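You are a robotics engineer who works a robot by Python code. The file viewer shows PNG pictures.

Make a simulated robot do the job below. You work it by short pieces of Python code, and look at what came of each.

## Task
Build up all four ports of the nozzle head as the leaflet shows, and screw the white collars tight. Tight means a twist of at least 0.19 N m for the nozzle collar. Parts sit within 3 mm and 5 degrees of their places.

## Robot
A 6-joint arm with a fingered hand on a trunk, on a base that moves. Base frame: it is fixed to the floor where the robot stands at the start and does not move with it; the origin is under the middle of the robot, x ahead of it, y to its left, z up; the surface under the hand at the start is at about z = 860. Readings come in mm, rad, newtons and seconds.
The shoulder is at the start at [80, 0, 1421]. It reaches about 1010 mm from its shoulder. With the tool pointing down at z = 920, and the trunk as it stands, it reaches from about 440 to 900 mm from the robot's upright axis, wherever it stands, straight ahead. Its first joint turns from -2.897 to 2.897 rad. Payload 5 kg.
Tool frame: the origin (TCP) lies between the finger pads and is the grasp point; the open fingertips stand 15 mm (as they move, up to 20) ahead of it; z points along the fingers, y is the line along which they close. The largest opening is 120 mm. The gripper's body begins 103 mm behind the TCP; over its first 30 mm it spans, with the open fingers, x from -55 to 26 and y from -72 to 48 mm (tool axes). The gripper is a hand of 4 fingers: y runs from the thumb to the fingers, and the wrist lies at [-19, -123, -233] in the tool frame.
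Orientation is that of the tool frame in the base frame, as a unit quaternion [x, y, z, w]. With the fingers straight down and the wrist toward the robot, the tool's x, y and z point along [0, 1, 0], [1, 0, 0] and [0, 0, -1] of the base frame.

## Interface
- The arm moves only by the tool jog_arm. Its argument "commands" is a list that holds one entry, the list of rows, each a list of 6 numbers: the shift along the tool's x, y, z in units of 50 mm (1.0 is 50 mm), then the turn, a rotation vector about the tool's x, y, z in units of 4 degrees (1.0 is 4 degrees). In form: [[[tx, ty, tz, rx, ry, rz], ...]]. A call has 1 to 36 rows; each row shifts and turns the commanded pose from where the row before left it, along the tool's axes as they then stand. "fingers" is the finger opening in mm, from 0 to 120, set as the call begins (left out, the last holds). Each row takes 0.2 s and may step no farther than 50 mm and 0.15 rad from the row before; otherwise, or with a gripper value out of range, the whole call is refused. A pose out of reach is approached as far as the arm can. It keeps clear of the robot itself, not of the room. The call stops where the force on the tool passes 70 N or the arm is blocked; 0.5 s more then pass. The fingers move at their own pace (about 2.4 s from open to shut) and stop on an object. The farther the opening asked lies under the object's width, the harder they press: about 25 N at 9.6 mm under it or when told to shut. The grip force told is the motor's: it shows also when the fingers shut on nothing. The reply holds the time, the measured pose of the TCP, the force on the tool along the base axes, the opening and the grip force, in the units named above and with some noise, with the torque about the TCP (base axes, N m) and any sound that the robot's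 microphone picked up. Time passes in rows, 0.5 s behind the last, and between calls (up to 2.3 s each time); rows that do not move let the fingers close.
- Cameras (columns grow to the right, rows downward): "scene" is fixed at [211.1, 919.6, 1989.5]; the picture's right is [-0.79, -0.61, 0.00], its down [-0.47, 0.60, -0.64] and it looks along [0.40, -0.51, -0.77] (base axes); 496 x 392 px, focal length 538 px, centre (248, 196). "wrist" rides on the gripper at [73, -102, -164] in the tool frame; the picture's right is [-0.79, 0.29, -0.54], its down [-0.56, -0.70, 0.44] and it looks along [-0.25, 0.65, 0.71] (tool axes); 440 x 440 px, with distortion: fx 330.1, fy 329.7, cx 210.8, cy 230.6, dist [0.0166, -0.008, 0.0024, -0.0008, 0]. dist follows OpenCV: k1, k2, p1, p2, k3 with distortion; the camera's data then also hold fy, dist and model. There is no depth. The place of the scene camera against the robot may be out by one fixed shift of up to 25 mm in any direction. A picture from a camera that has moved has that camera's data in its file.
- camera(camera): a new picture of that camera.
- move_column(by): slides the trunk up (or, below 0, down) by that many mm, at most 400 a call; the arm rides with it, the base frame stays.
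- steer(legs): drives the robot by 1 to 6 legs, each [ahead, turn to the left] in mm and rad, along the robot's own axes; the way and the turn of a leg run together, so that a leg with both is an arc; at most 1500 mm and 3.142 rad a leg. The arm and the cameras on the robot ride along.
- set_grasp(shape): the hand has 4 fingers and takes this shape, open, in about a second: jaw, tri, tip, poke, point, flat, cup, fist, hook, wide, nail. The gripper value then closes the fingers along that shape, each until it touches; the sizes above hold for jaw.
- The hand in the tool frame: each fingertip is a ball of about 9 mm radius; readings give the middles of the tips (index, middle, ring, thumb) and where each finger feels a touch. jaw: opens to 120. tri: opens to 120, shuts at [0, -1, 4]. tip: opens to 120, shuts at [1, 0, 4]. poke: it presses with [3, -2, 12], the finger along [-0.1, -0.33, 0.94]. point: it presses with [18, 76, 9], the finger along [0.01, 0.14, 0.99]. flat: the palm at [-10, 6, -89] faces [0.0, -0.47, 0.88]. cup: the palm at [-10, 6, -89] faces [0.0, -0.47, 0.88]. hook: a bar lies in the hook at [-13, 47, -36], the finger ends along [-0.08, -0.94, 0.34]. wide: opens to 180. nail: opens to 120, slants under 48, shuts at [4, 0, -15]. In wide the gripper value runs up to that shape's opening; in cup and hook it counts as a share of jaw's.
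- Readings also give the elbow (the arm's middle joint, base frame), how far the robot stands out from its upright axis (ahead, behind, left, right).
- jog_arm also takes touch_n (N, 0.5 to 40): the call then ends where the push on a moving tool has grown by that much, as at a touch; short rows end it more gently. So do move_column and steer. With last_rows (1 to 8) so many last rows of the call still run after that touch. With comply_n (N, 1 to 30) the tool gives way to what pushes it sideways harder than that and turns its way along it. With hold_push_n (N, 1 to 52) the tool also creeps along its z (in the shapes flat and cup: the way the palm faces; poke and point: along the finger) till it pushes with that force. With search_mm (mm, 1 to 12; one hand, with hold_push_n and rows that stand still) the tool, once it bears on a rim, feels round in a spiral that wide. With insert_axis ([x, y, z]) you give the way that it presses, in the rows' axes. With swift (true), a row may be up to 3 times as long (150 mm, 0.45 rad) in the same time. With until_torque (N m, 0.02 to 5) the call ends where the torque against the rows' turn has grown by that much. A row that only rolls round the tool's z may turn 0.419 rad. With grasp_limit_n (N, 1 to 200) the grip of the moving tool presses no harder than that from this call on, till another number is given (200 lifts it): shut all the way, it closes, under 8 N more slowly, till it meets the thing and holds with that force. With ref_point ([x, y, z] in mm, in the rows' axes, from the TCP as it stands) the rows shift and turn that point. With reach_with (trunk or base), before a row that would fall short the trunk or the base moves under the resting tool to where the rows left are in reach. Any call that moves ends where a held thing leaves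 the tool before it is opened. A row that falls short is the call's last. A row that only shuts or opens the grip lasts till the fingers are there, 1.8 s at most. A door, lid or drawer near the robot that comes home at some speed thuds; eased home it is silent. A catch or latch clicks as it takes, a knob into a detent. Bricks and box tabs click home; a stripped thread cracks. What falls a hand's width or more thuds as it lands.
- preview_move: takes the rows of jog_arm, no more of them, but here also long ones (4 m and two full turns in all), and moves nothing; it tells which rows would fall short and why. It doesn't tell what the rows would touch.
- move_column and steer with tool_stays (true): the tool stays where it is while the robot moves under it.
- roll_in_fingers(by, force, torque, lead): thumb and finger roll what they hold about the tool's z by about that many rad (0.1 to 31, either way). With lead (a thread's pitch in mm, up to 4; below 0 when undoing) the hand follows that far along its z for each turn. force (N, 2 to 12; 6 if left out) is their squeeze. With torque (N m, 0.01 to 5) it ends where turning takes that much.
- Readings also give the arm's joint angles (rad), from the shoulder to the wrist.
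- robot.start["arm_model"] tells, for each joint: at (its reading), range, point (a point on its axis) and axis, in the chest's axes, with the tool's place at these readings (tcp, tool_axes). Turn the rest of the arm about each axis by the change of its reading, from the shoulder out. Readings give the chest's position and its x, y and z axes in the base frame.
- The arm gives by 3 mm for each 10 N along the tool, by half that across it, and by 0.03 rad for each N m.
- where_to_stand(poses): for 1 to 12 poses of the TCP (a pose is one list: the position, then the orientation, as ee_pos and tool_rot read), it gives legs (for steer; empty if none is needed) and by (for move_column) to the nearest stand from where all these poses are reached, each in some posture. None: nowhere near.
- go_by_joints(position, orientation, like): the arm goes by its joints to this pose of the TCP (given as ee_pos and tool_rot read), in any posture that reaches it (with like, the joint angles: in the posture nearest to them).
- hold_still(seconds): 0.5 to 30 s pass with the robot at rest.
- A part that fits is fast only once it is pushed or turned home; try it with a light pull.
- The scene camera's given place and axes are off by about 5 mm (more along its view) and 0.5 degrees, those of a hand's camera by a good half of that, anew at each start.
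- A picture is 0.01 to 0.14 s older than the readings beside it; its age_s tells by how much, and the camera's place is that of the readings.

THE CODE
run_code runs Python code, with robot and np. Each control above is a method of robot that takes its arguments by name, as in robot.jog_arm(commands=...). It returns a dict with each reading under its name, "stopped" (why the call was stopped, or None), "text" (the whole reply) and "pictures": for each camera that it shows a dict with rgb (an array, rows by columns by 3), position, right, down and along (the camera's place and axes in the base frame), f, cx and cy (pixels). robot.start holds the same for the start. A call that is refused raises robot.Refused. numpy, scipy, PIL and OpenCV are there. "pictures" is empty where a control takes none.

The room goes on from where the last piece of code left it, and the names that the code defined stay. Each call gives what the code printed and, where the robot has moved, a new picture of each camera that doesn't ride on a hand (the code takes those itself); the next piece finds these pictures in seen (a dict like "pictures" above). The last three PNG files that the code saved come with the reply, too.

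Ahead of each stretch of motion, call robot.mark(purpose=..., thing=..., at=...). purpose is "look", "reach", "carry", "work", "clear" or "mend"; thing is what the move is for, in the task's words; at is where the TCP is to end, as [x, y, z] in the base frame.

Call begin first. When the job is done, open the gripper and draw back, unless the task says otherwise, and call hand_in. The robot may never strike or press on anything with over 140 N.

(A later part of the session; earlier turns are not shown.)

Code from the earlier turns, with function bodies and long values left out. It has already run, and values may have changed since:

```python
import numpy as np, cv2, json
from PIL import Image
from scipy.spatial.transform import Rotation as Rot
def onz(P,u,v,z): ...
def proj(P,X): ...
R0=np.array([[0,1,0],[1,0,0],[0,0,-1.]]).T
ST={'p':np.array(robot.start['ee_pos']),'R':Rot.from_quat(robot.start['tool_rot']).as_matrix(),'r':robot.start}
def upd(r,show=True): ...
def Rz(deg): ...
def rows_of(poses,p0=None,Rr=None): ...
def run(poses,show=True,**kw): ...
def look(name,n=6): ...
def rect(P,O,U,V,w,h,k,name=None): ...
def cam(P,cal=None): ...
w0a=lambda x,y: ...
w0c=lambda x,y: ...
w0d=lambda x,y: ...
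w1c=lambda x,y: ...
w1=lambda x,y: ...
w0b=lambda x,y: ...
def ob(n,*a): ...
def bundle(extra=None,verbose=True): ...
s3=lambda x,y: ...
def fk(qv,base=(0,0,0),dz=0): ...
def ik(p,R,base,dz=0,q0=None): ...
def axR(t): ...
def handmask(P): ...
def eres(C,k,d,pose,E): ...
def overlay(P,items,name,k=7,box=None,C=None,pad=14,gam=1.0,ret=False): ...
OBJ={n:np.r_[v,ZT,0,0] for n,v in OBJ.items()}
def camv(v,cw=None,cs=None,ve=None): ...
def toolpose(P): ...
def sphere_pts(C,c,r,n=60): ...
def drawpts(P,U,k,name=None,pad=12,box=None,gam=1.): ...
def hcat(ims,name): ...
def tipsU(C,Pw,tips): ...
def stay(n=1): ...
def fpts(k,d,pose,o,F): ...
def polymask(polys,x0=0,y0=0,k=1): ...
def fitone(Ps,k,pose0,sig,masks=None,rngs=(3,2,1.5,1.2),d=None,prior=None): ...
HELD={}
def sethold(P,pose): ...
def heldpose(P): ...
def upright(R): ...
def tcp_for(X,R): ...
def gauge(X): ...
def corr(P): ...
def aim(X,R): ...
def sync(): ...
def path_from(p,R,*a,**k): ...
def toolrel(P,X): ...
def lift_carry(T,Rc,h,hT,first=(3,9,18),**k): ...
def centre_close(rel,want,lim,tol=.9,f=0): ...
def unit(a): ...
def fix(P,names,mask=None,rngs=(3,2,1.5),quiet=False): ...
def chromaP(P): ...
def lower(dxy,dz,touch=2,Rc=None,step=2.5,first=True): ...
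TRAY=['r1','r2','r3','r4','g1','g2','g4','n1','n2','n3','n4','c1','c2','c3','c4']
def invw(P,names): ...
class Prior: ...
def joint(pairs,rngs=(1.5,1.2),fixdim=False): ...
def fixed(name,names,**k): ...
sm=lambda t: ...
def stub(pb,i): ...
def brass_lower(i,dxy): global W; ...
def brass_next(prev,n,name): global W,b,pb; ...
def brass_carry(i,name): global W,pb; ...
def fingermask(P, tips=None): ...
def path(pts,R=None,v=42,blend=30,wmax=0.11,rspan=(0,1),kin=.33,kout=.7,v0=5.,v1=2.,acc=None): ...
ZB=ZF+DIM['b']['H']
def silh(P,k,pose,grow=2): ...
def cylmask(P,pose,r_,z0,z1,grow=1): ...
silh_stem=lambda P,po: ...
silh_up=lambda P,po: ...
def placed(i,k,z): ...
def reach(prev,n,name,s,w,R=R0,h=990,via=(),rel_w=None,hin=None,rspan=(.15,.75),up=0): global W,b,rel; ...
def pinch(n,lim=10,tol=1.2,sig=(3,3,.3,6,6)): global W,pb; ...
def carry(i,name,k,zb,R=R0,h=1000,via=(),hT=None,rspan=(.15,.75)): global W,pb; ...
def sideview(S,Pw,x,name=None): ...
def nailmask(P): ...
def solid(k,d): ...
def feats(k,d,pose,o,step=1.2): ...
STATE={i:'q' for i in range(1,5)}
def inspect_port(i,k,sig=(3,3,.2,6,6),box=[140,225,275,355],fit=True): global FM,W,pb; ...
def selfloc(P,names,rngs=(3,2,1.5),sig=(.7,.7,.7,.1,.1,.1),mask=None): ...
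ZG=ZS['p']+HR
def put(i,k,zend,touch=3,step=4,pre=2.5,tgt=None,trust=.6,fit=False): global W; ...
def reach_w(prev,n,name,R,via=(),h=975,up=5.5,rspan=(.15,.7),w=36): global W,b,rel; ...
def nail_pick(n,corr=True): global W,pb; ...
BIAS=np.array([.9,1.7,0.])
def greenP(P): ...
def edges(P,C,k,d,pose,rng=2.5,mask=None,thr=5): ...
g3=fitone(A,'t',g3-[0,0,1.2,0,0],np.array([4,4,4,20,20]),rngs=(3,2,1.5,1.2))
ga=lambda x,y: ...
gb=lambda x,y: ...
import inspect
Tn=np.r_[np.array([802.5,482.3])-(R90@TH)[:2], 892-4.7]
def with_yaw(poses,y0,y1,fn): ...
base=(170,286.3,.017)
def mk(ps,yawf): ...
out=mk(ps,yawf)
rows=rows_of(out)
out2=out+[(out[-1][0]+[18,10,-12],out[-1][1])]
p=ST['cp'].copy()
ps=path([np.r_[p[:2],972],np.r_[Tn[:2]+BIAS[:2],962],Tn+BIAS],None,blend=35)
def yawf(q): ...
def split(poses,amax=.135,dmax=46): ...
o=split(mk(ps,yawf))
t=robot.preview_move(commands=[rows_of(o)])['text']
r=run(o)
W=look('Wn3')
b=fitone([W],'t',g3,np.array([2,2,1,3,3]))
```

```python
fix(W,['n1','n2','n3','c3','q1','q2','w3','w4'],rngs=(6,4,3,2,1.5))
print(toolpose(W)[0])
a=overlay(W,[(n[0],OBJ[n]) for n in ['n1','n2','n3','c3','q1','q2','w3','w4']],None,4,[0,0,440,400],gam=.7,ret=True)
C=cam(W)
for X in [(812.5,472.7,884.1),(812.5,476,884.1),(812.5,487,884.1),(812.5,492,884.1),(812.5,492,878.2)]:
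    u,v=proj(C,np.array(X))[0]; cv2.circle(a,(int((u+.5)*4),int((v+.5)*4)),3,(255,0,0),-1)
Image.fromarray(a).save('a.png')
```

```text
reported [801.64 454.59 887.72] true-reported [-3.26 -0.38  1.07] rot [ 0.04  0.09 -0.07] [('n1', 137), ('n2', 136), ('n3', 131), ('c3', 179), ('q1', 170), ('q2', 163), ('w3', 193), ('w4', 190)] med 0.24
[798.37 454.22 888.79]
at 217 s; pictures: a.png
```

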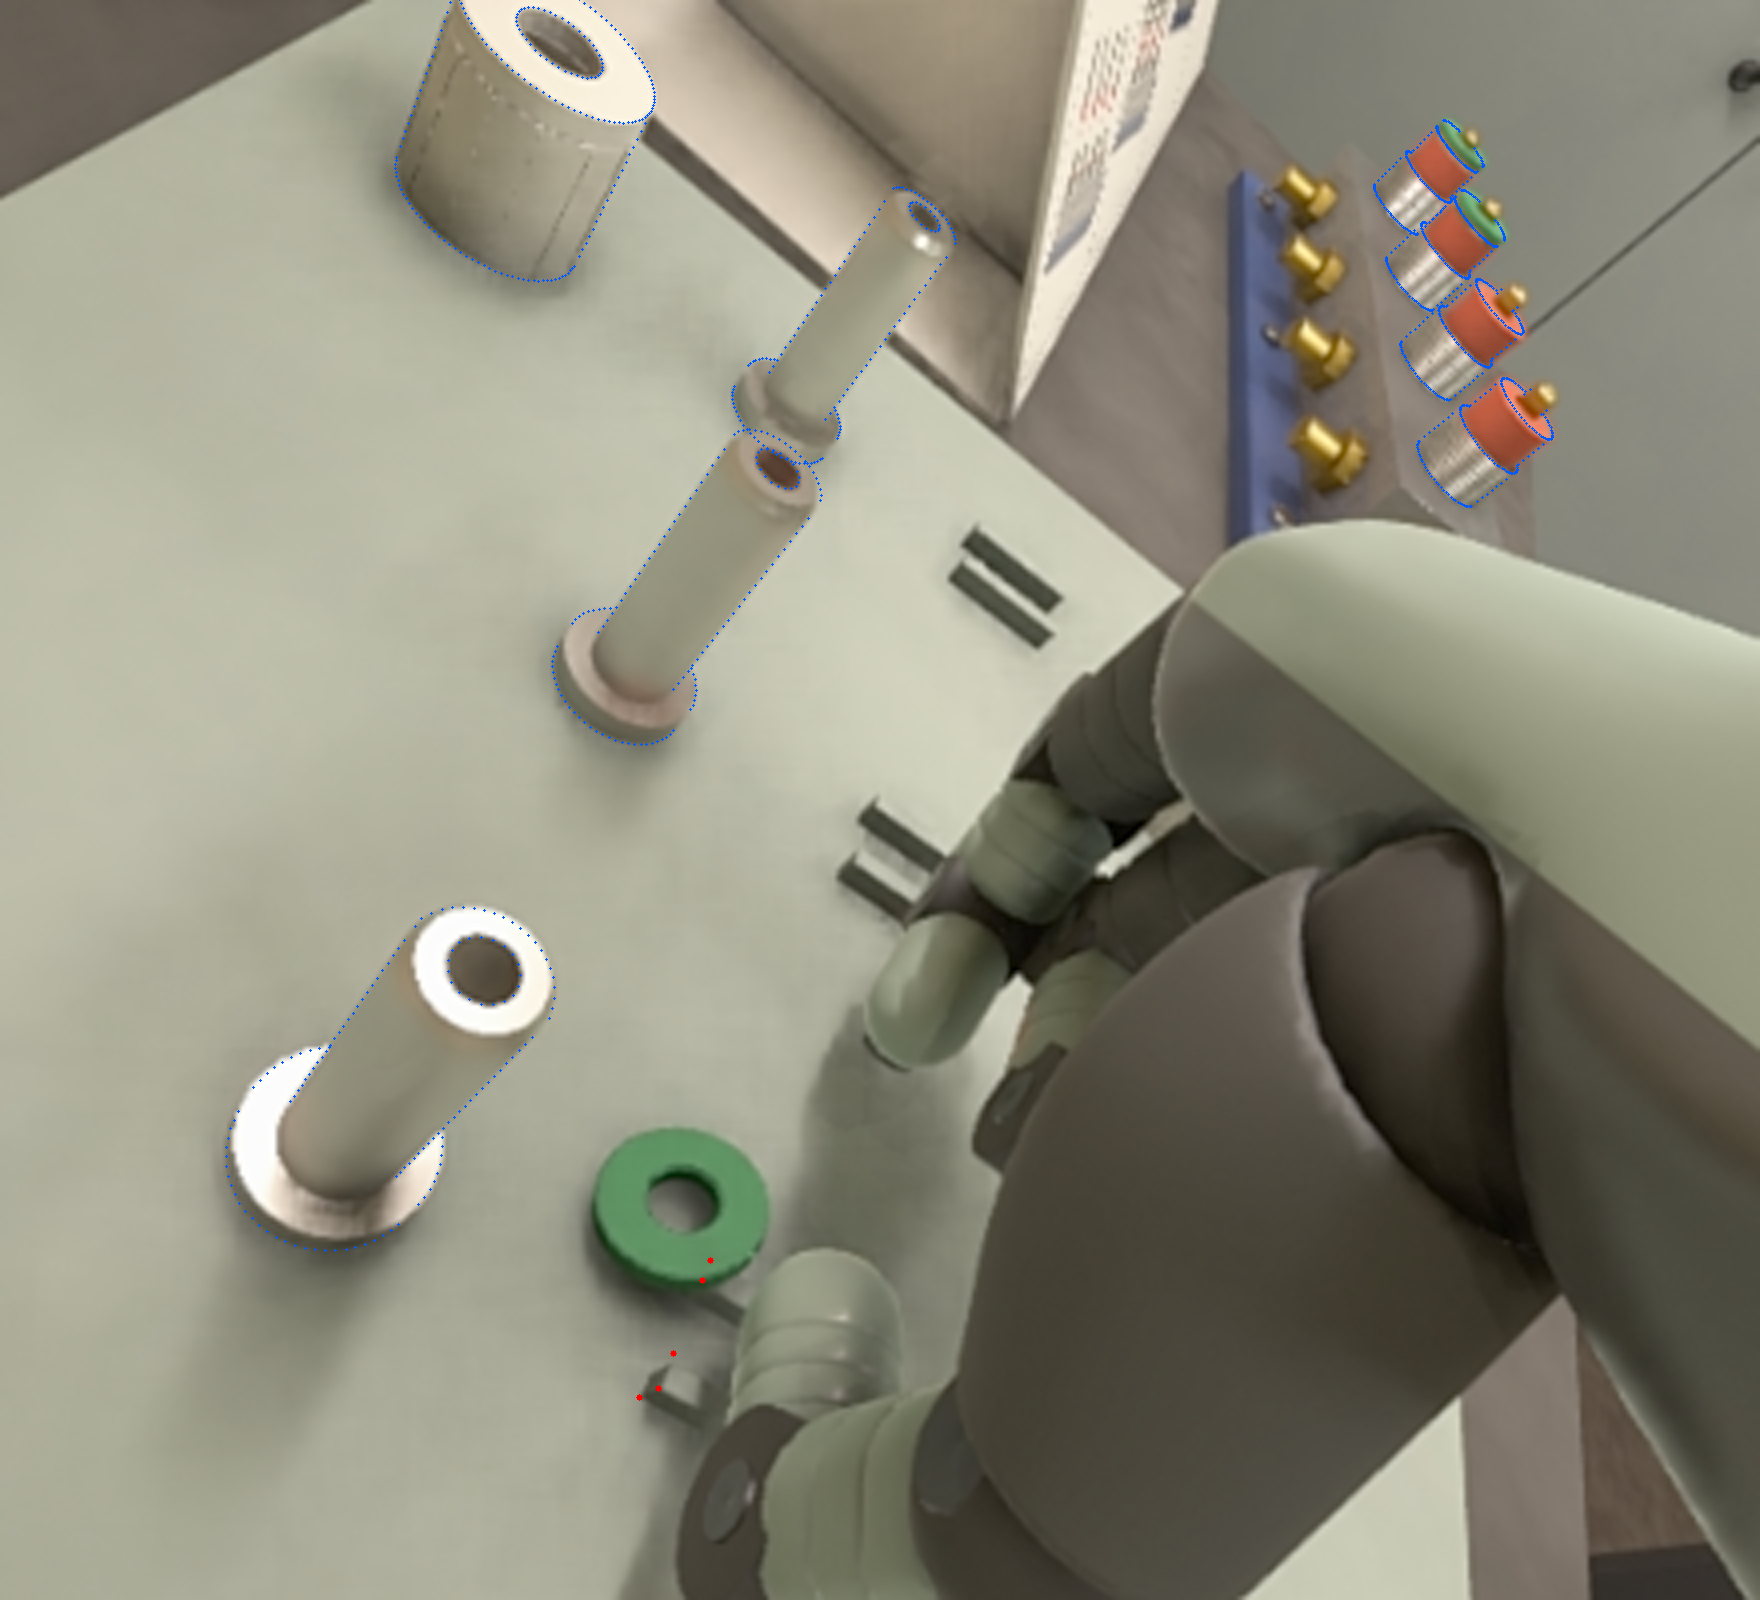

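```python
b=fitone([W],'t',g3,np.array([2,2,1,3,3]))
ax=axR(b[3:5])[:,2]; u=unit(np.r_[ax[:2],0]); print(ax,u,np.degrees(np.arccos(ax[2])))
p,R=toolpose(W); th=p+R@np.array(ST['r']['fingertips'][3]); print('thumb',th,'cmd-true',ST['cp']-p)
# rail corner from this picture
for uv in [(640,1398),(668,1368),(702,1422),(688,1292),(742,1322)]:
    print(uv,[onz(cam(W),np.array(uv)/4-.5,z) for z in (878.2,884.1)])
overlay(W,[('t',b)],'a.png',14,[135,270,215,370],gam=.6)
```

```text
t pose [818.88 467.72 881.92   7.4   18.82] sd [0.24 0.4  0.71 0.98 1.28] n [87] med [0.12]
[ 0.32 -0.13  0.94] [ 0.93 -0.37  0.  ] 20.22661615022853
thumb [800.58 481.99 904.66] cmd-true [ 2.13  1.68 -0.29]
Traceback (most recent call last):
  File "code90", line 6, in <module>
    print(uv,[onz(cam(W),np.array(uv)/4-.5,z) for z in (878.2,884.1)])
              ~~~^^^^^^^^^^^^^^^^^^^^^^^^^^^^
TypeError: onz() missing 1 required positional argument: 'z'
at 217 s; pictures: none, as the robot has not moved
```

```python
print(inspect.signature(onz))
for uv in [(640,1398),(668,1368),(702,1422),(688,1292),(742,1322)]:
    print(uv,[onz(cam(W),*(np.array(uv)/4-.5),z) for z in (878.2,884.1)])
overlay(W,[('t',b)],'a.png',14,[135,270,215,370],gam=.6)
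```

```text
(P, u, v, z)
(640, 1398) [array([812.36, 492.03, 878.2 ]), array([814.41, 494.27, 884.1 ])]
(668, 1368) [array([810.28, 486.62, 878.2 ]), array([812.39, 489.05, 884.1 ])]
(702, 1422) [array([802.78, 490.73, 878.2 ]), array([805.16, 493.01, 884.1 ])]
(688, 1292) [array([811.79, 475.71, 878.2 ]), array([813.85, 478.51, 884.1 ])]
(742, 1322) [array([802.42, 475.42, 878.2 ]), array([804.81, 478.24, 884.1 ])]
at 217 s; pictures: a.png
```

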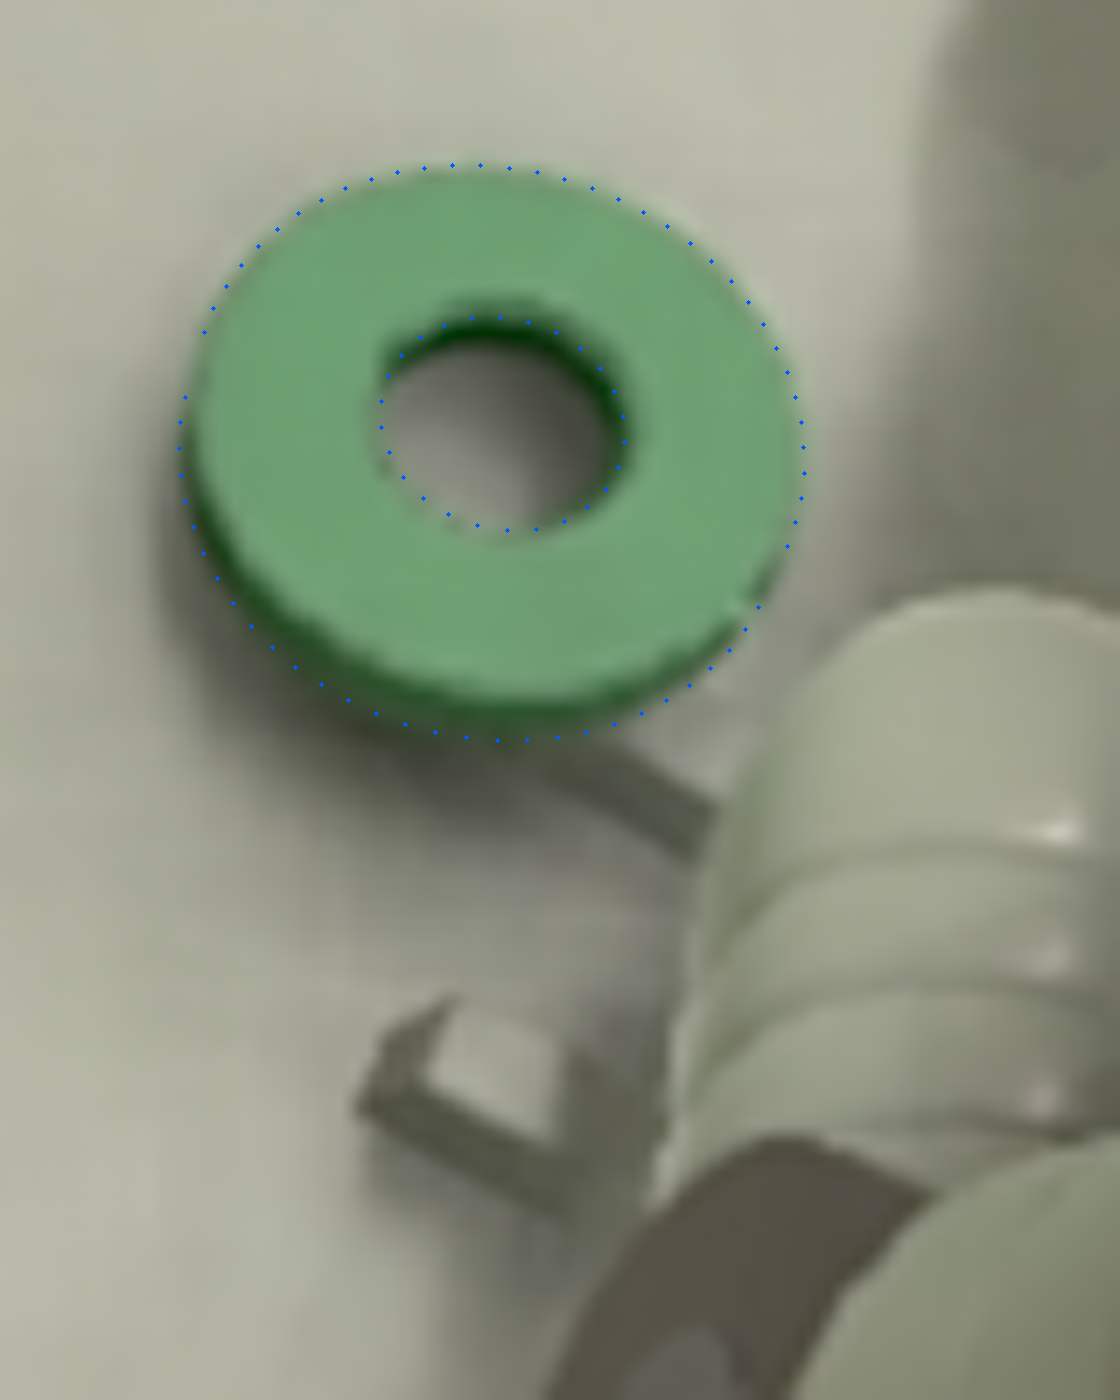

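```python
p=ST['cp'].copy(); R=ST['cR']
d=[(.4,-.8,-3),(1,-1.8,-6.2),(2,-3,-8.6),(4,-4.2,-9.5),(6.5,-5.6,-9.5),(9,-7,-9.5),(11,-8.1,-9.5),(12.5,-9,-9.5)]
robot.mark(purpose='work',thing='slide the tilted green washer off the rail',at=(p+d[-1]).tolist())
r=run([(p+x,R) for x in d],touch_n=3.5)
NM=['n1','n2','n3','c3','q1','q2','w3','w4']
W=look('Wn3b'); W['mask']=nailmask(W); fix(W,NM,rngs=(6,4,3,2,1.5))
print(toolpose(W)[0],ST['cp']-toolpose(W)[0])
b=fitone([W],'t',[823.5,465.5,878.2,0,0],np.array([3,3,1,6,6]),rngs=(6,4,3,2,1.5))
overlay(W,[('t',b)],'a.png',9,[130,250,250,380],gam=.6)
```

```text
t 219.2 p [814.2, 443.0, 878.9] rv [ -0.09  -0.27 -90.11] F [0.8, -0.1, 0.5] M [0.04, -0.01, 0.01] w 35.3 g 0.0 stop: None
    joints allow a turn about the tool's z of: [0.698, -4.014]
    cmd-meas [-1.2  3.9  0.1] [0.23 0.11 0.11]
reported [812.54 445.28 878.56] true-reported [-1.64 -0.19  0.57] rot [ 0.11 -0.02 -0.11] [('n1', 133), ('n2', 134), ('n3', 131), ('c3', 197), ('q1', 169), ('q2', 165), ('w3', 192), ('w4', 195)] med 0.23
[810.91 445.11 879.13] [ 2.09  1.79 -0.13]
t pose [822.78 466.39 877.92   1.31  -0.93] sd [0.31 0.5  0.91 1.31 1.75] n [61] med [0.12]
at 219 s; pictures: scene, a.png
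```

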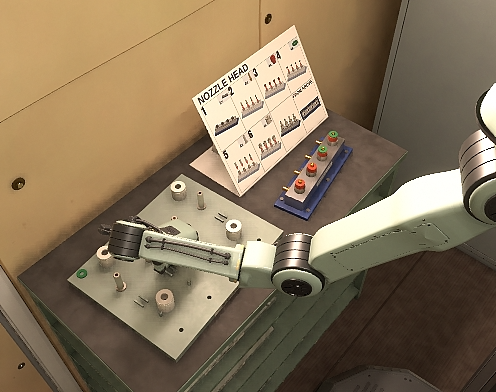

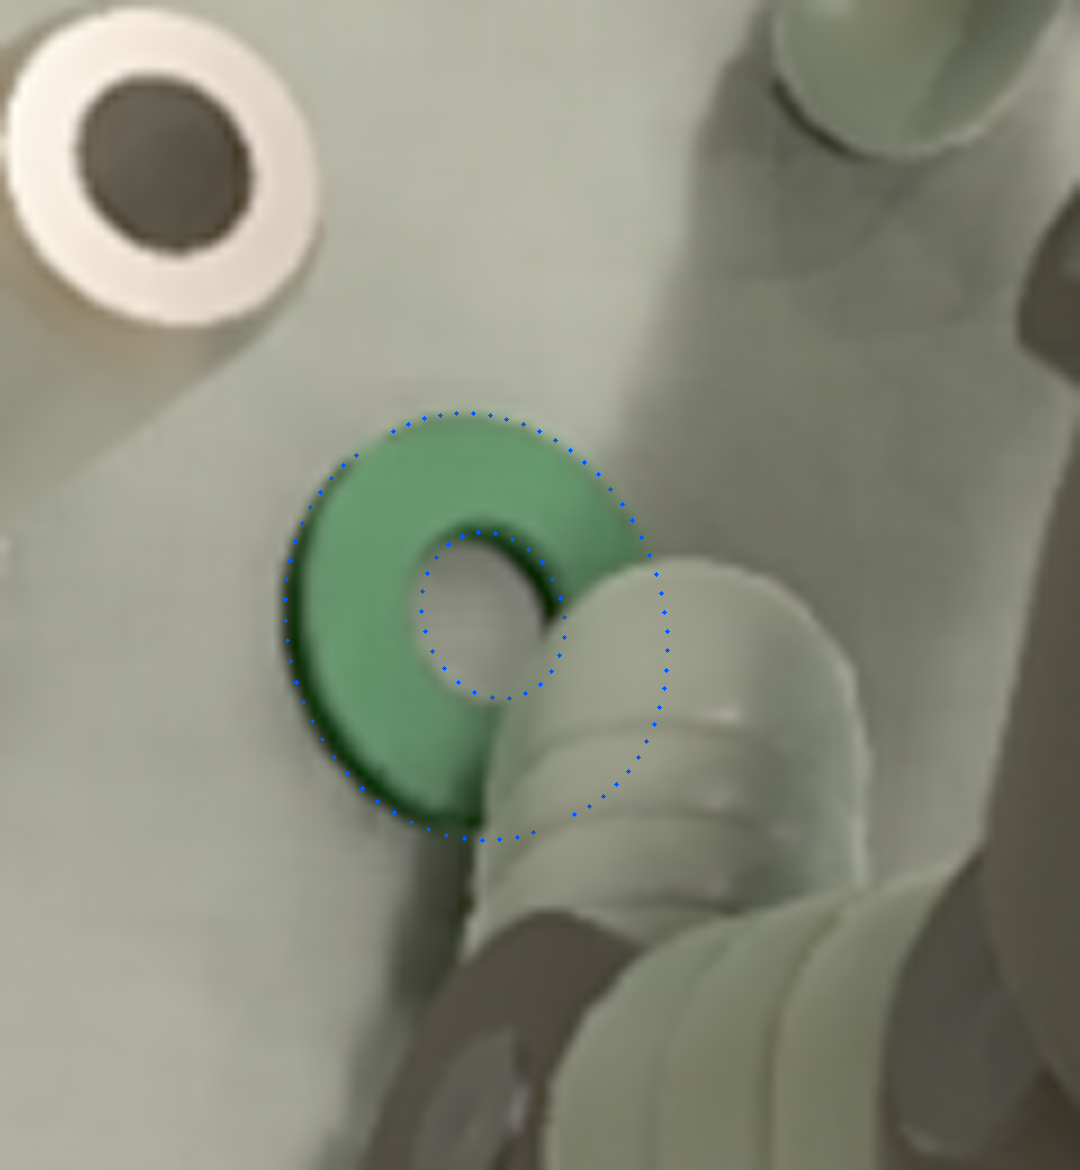

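```python
b=fitone([W],'t',[822.8,466.4,878.2,0,0],np.array([3,3,.05,.01,.01])); OBJ['g3']=b.copy()
bias=ST['cp']-toolpose(W)[0]; R=ST['cR']
G=b[:3]-R@np.array([3.2,-1.5,-5.2]); robot.mark(purpose='reach',thing='green washer 3',at=G.tolist())
T=G+bias; p=ST['cp'].copy(); d=T-p; print(G,d)
pts=[p+d*[f,g,0]+[0,0,z] for f,g,z in [(.2,.1,.4),(.5,.3,.6),(.8,.55,.6),(.95,.8,.3),(1,.95,-.3),(1,1,-1.5),(1,1,-3)]]+[T+[0,0,z] for z in (1.3,.2,-.8,-1.8,-2.8,-3.8)]
r=run([(q,R) for q in pts],touch_n=3)
assert r['stopped']
ST['cp']=np.r_[T[:2],ST['p'][2]]
W=look('Wn3c'); W['mask']=nailmask(W); fix(W,NM,rngs=(6,4,3,2,1.5))
b=fitone([W],'t',b,np.array([3,3,.05,.01,.01])); print(toolrel(W,b[:3]),r['fingertips'])
overlay(W,[('t',b)],'a.png',7,[120,210,290,380],gam=.6)
```

```text
t pose [822.79 466.48 878.2    0.    -0.  ] sd [0.11 0.1  0.05 0.01 0.01] n [60] med [0.35]
[819.59 464.98 873.  ] [ 8.68 19.87 -6.14]
t 222.4 p [822.7, 464.1, 872.1] rv [ -0.    -0.36 -90.11] F [-0.6, 0.5, 0.0] M [0.0, -0.02, 0.0] w 36.2 g 0.1 stop: stopped in row 13: the force on the tool changed by as much as was asked; the commanded pose now lies on the row's line, as far along as the tool got
    touch: [[8.2, 23.1, -5.5], -, -, -] | joints allow a turn about the tool's z of: [0.349, -3.84] | stopped in row 13: the force on the tool changed by as much as was asked; the commanded pose now lies on the row's line, as far along as the tool got
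    cmd-meas [-1.02  2.67 -3.04] [0.23 0.23 0.11]
reported [821.78 464.56 872.6 ] true-reported [-1.97 -0.11  0.21] rot [ 0.09  0.02 -0.07] [('n1', 128), ('n2', 140), ('n3', 132), ('c3', 171), ('q1', 170), ('q2', 163), ('w3', 193), ('w4', 192)] med 0.22
t pose [822.79 466.48 878.19   0.    -0.  ] sd [0.09 0.11 0.05 0.01 0.01] n [77] med [0.21]
[ 2.97 -2.   -5.4 ] [[3.1, 26.9, -14.9], [-11.5, -3.9, -56.2], [-32.6, -9.5, -64.7], [2.1, -27.7, -16.0]]
at 222 s; pictures: scene, a.png
```

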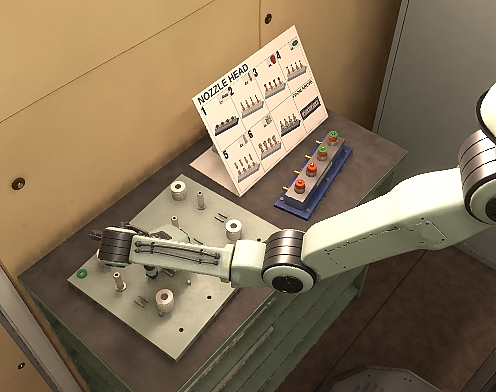

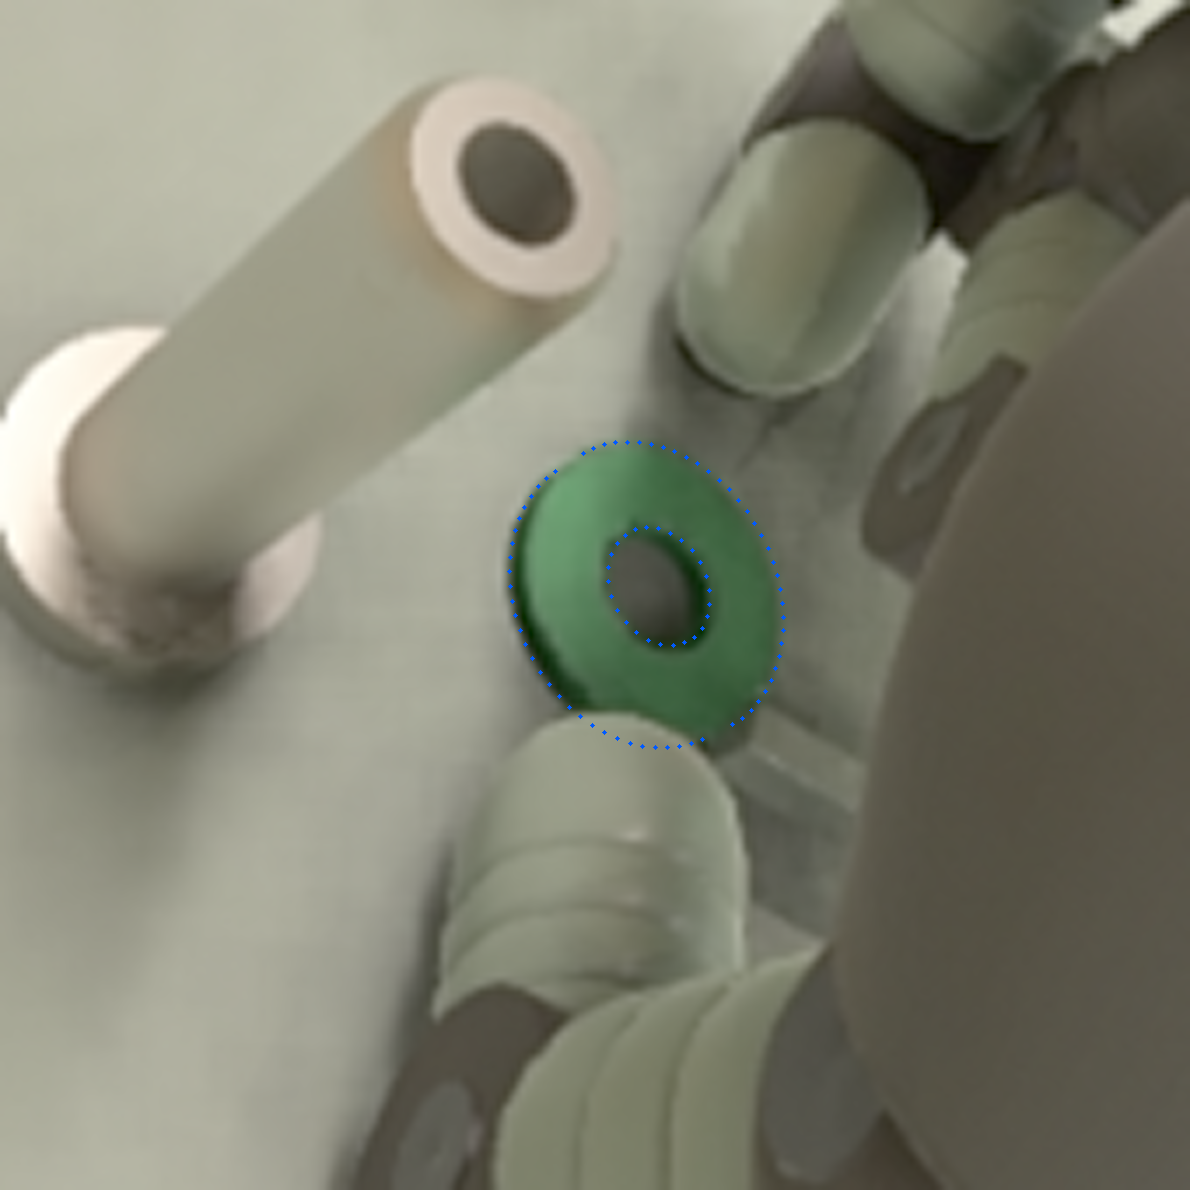

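```python
r=run(stay(1),fingers=0,grasp_limit_n=5,hold_push_n=3); ST['cp'][2]=ST['p'][2]
W=look('Whg3'); W['mask']=nailmask(W); fix(W,NM,rngs=(6,4,3,2,1.5))
pb=fitone([W],'t',b,np.array([3,3,.4,4,4]),rngs=(4,3,2,1.5,1.2)); sethold(W,pb); print(r['fingertips'])
overlay(W,[('g',pb)],'b.png',7,[150,220,290,370],gam=.7)
```

```text
t 224.4 p [822.7, 463.5, 872.1] rv [ -0.    -0.36 -90.11] F [-0.3, 0.1, 3.5] M [0.03, 0.0, -0.04] w 17.5 g 4.8 stop: None
    touch: [[3.3, 11.2, -7.6], -, -, [4.2, -15.2, -8.0]] | joints allow a turn about the tool's z of: [0.349, -3.84]
    cmd-meas [-1.02  3.27  0.  ] [0.23 0.23 0.11]
reported [822.68 464.85 872.45] true-reported [-2.94 -0.23  0.78] rot [ 0.1   0.05 -0.07] [('n1', 123), ('n2', 139), ('n3', 133), ('c3', 173), ('q1', 170), ('q2', 165), ('w3', 192), ('w4', 195)] med 0.22
t pose [823.39 467.28 878.18   0.98  -1.93] sd [0.2  0.31 0.39 1.54 1.23] n [51] med [0.1]
held [ 3.65 -2.64 -4.95] axis deg [-1.83  1.25]
[[4.7, 16.6, -14.1], [-11.5, -3.9, -65.5], [-33.9, -7.8, -73.9], [3.1, -20.9, -16.2]]
at 224 s; pictures: scene, b.png
```

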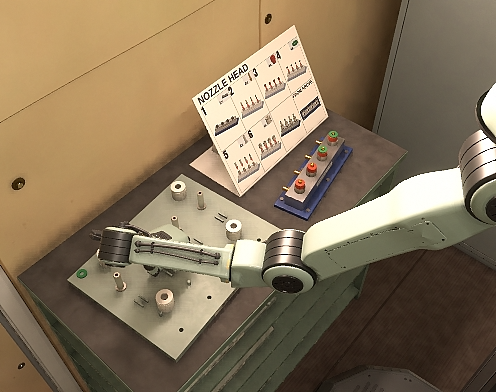

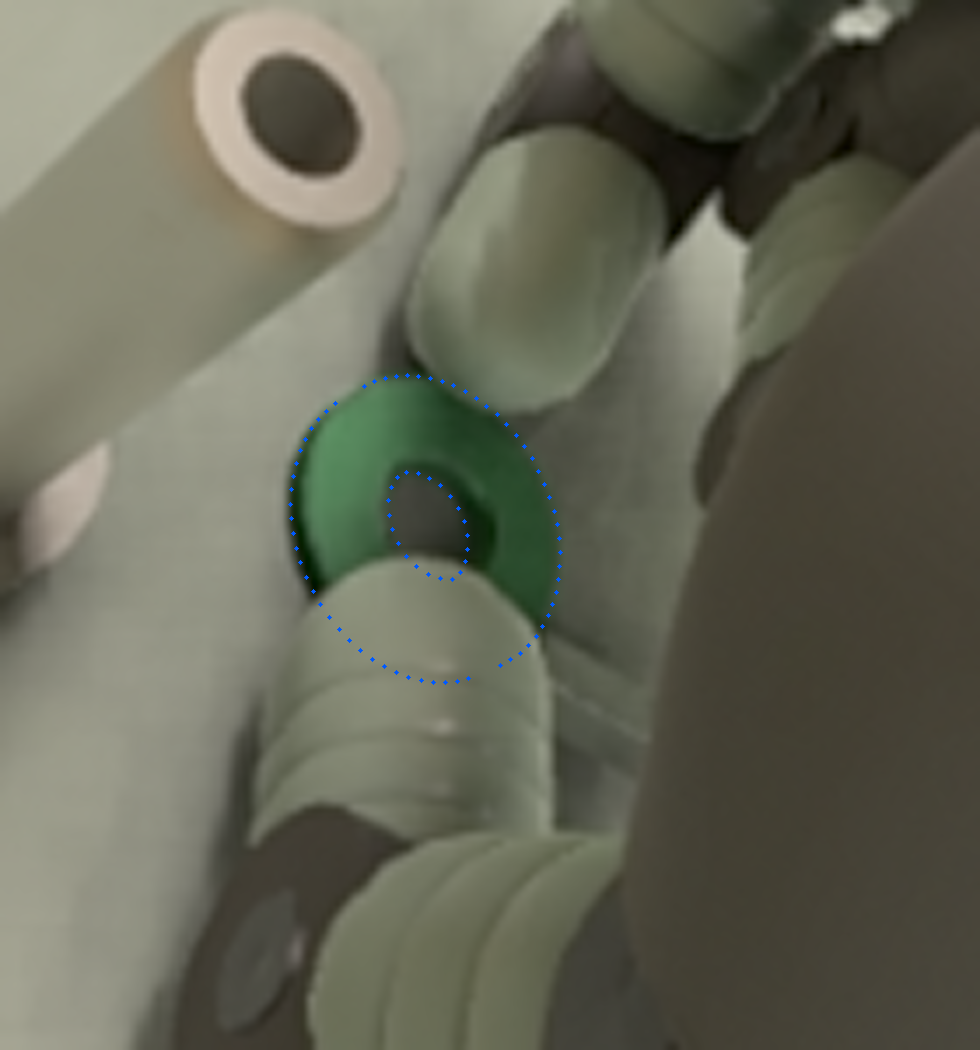

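```python
HELD['a']=unit([0,0,-1]); HELD['p']=HELD['p']+[.5,-.7,0]
T=tcp_for([*OBJ['p2'][:2],ZB+3],R0); robot.mark(purpose='carry',thing='green washer 3 to port 2',at=T.tolist())
T=T+BIAS; p=ST['cp'].copy()
ps=path([np.r_[p[:2],968],np.r_[T[:2],975],T],None,blend=35,v0=4,kin=.36,kout=.5)
def yawf(q):
    a=np.clip((q[2]-882)/(962-882),0,1)*25 if q[1]>400 else 25
    return -90+a+np.clip((p[1]-q[1]-10)/(p[1]-10-T[1]-15),0,1)*65
o=split(mk(ps,yawf)); t=robot.preview_move(commands=[rows_of(o)])['text']; print(t,len(o)); assert t.startswith('every')
r=run(o)
inspect_port(2,'g')
```

```text
every row is in reach
fingertips at the last pose, as now bent (base frame): [[714.0, 36.0, 958.0], [693.0, 20.0, 1010.0], [688.0, -2.0, 1018.0], [676.0, 34.0, 959.0]] 23
t 229.4 p [698.6, 30.4, 942.9] rv [-0.24 -0.24 -0.32] F [1.0, 0.4, -0.7] M [0.04, -0.02, -0.03] w 16.3 g 5.3 stop: None
    touch: [[1.7, 10.8, -7.3], -, -, [3.7, -15.3, -6.8]] | joints allow a turn about the tool's z of: [1.92, -0.873]
    cmd-meas [-0.58  2.49  1.32] [0.24 0.24 0.32]
reported [698.2   30.67 942.78] true-reported [-0.48  0.15 -0.47] rot [-0.01  0.02  0.02] [('q1', 165), ('q2', 81)] med 0.32
g pose [693.94  34.81 947.22   2.14  -1.81] sd [0.23 0.14 0.2  1.51 1.98] n [45] med [0.15]
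held [ 3.95 -3.77 -4.95] axis deg [-2.49 -1.56]
off [ 0.16 -0.52] cmd-true [0.31 2.07 1.9 ]
at 229 s; pictures: scene, a.png
```

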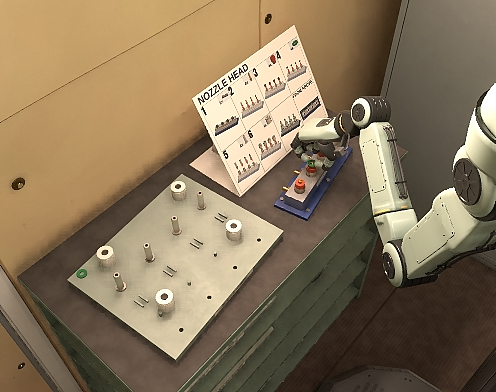

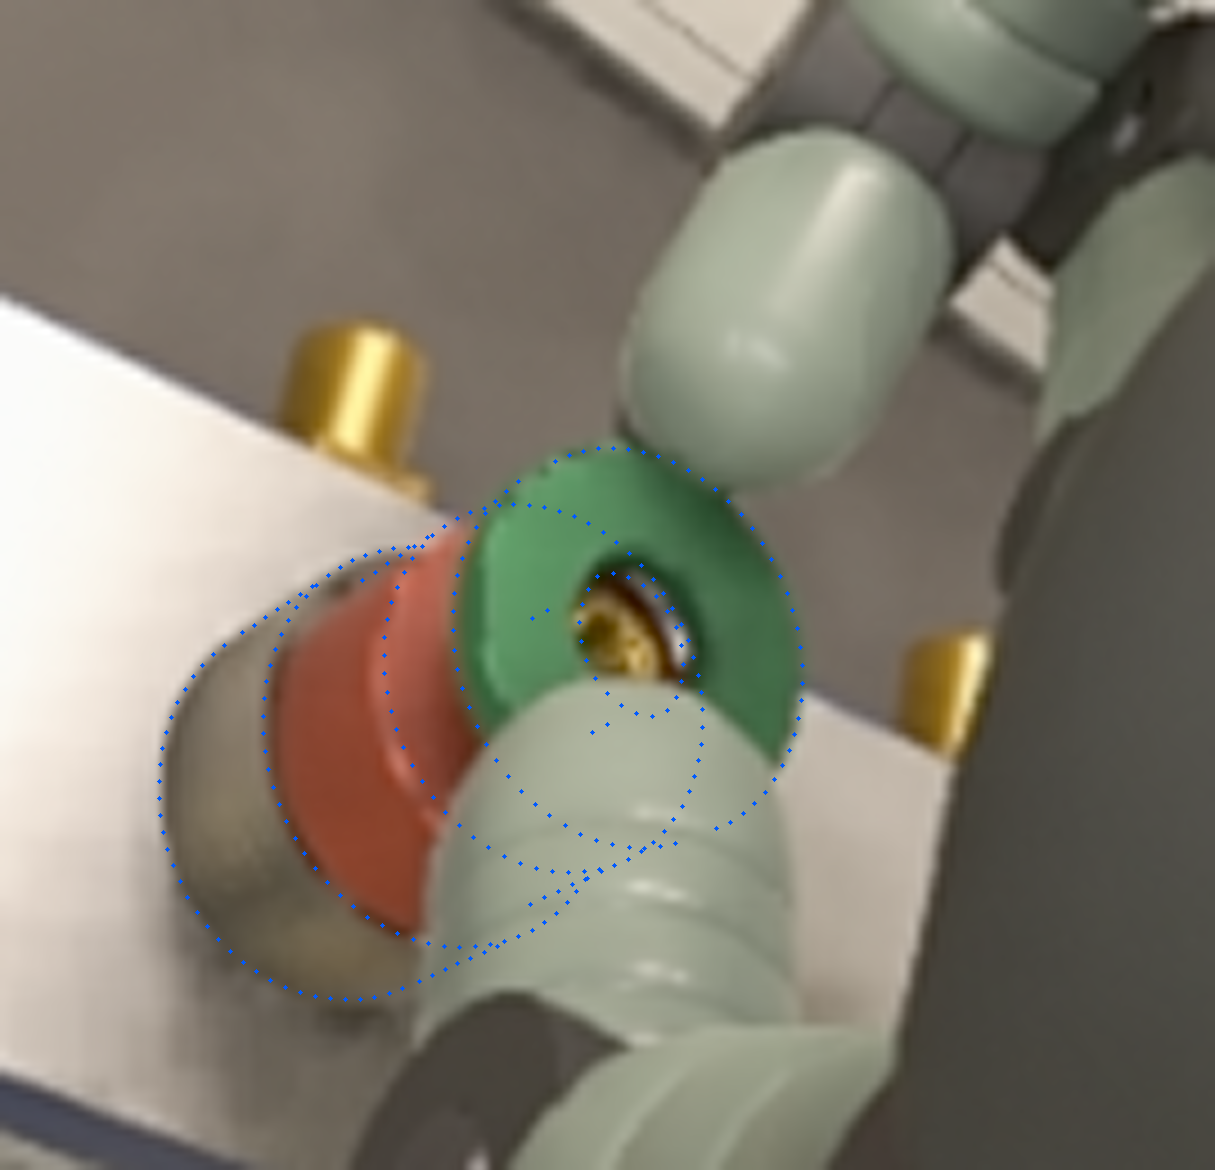

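```python
BIAS=np.array([.6,1.8,1.5])
r=put(2,'g',ZG+.3,touch=3.2,pre=1.,step=2)
```

```text
dxy [0.02 0.36]
t 231.1 p [698.6, 31.6, 936.0] rv [-0.24 -0.08 -0.32] F [-0.1, -0.5, -0.5] M [0.01, 0.01, 0.01] w 16.3 g 5.4 stop: None
    touch: [[1.8, 10.2, -6.7], -, -, [4.8, -14.6, -6.6]] | joints allow a turn about the tool's z of: [1.92, -1.047]
    cmd-meas [-0.56  1.65  0.42] [0.24 0.08 0.32]
reported [696.76  32.55 934.92] true-reported [ 0.42 -1.29  0.41] rot [-0.08 -0.04 -0.02] [('q1', 164), ('q2', 58)] med 0.34
[693.41  35.26 940.23   2.13  -1.89]
off [-0.37 -0.07] cmd-true [0.86 1.99 1.09]
at 231 s; pictures: scene, a.png
```

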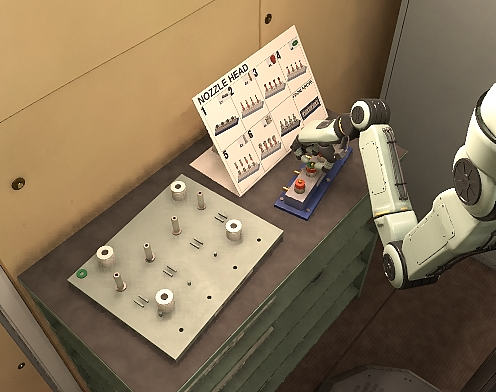

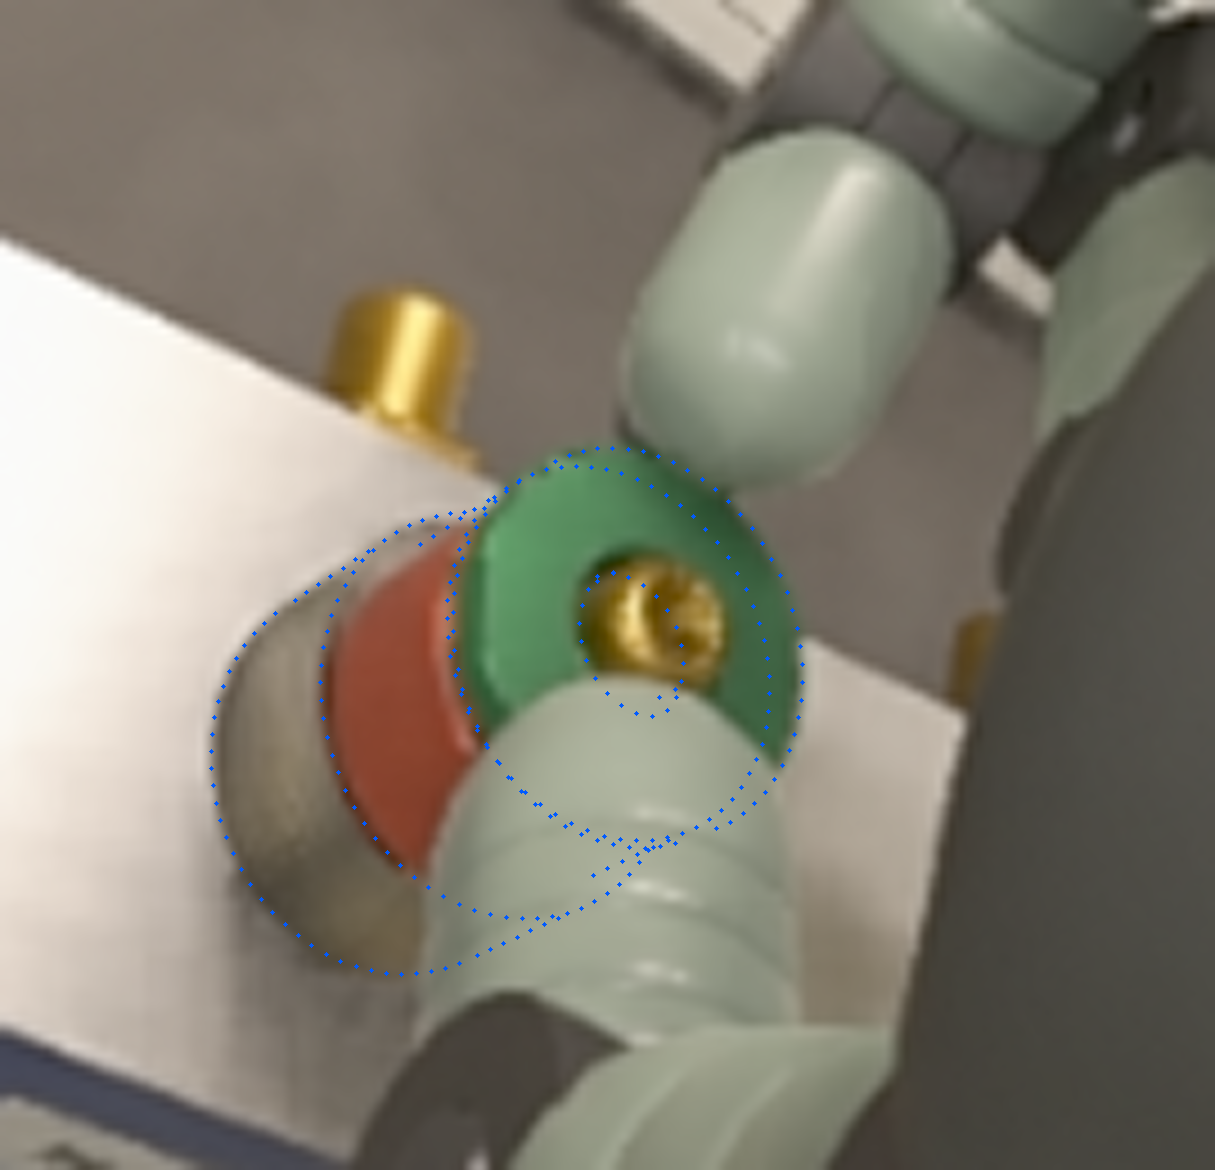

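```python
STATE[2]='w'; BIAS=np.array([.8,1.8,1.3])
reach_w('green washer on port 2','g4','green washer 4',Rz(28),w=28,up=6,rspan=(.15,.75))
print(toolpose(W)[0])
Image.fromarray(np.clip(cv2.resize(W['rgb'],None,fx=3,fy=3,interpolation=cv2.INTER_CUBIC),0,255).astype(np.uint8)).save('w.png')
```

```text
t 232.4 p [698.7, 31.5, 936.2] rv [-0.24 -0.24 -0.32] F [-0.3, -1.1, 0.1] M [-0.02, -0.04, -0.02] w 27.7 g 0.0 stop: None
    mean force: [0.2, -0.1, -0.06] | joints allow a turn about the tool's z of: [1.92, -1.047]
    cmd-meas [-0.66  1.75  0.22] [0.24 0.24 0.32]
t 237.8 p [968.7, 611.6, 881.7] rv [ 0.08 -0.41 27.74] F [-0.3, -0.4, 0.4] M [0.01, -0.02, -0.02] w 27.8 g 0.0 stop: None
    joints allow a turn about the tool's z of: [0.698, -0.349]
    cmd-meas [-2.93  2.46 -1.41] [-0.18  0.37  0.26]
reported [967.67 611.71 882.49] true-reported [-0.9   0.74 -0.78] rot [0.04 0.07 0.02] [('g4', 73)] med 0.13
g pose [961.45 615.75 878.19  -0.    -0.  ] sd [0.1  0.09 0.05 0.01 0.01] n [72] med [0.11]
cmd-true [-0.99  1.61 -1.42] in tool [ 5.4  -3.18  3.5 ] [[4.3, 23.2, -13.9], [-10.7, -5.1, -55.4], [-33.0, -8.2, -66.0], [2.7, -25.9, -17.0]]
[966.76 612.45 881.71]
at 238 s; pictures: scene, a.png, w.png
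```

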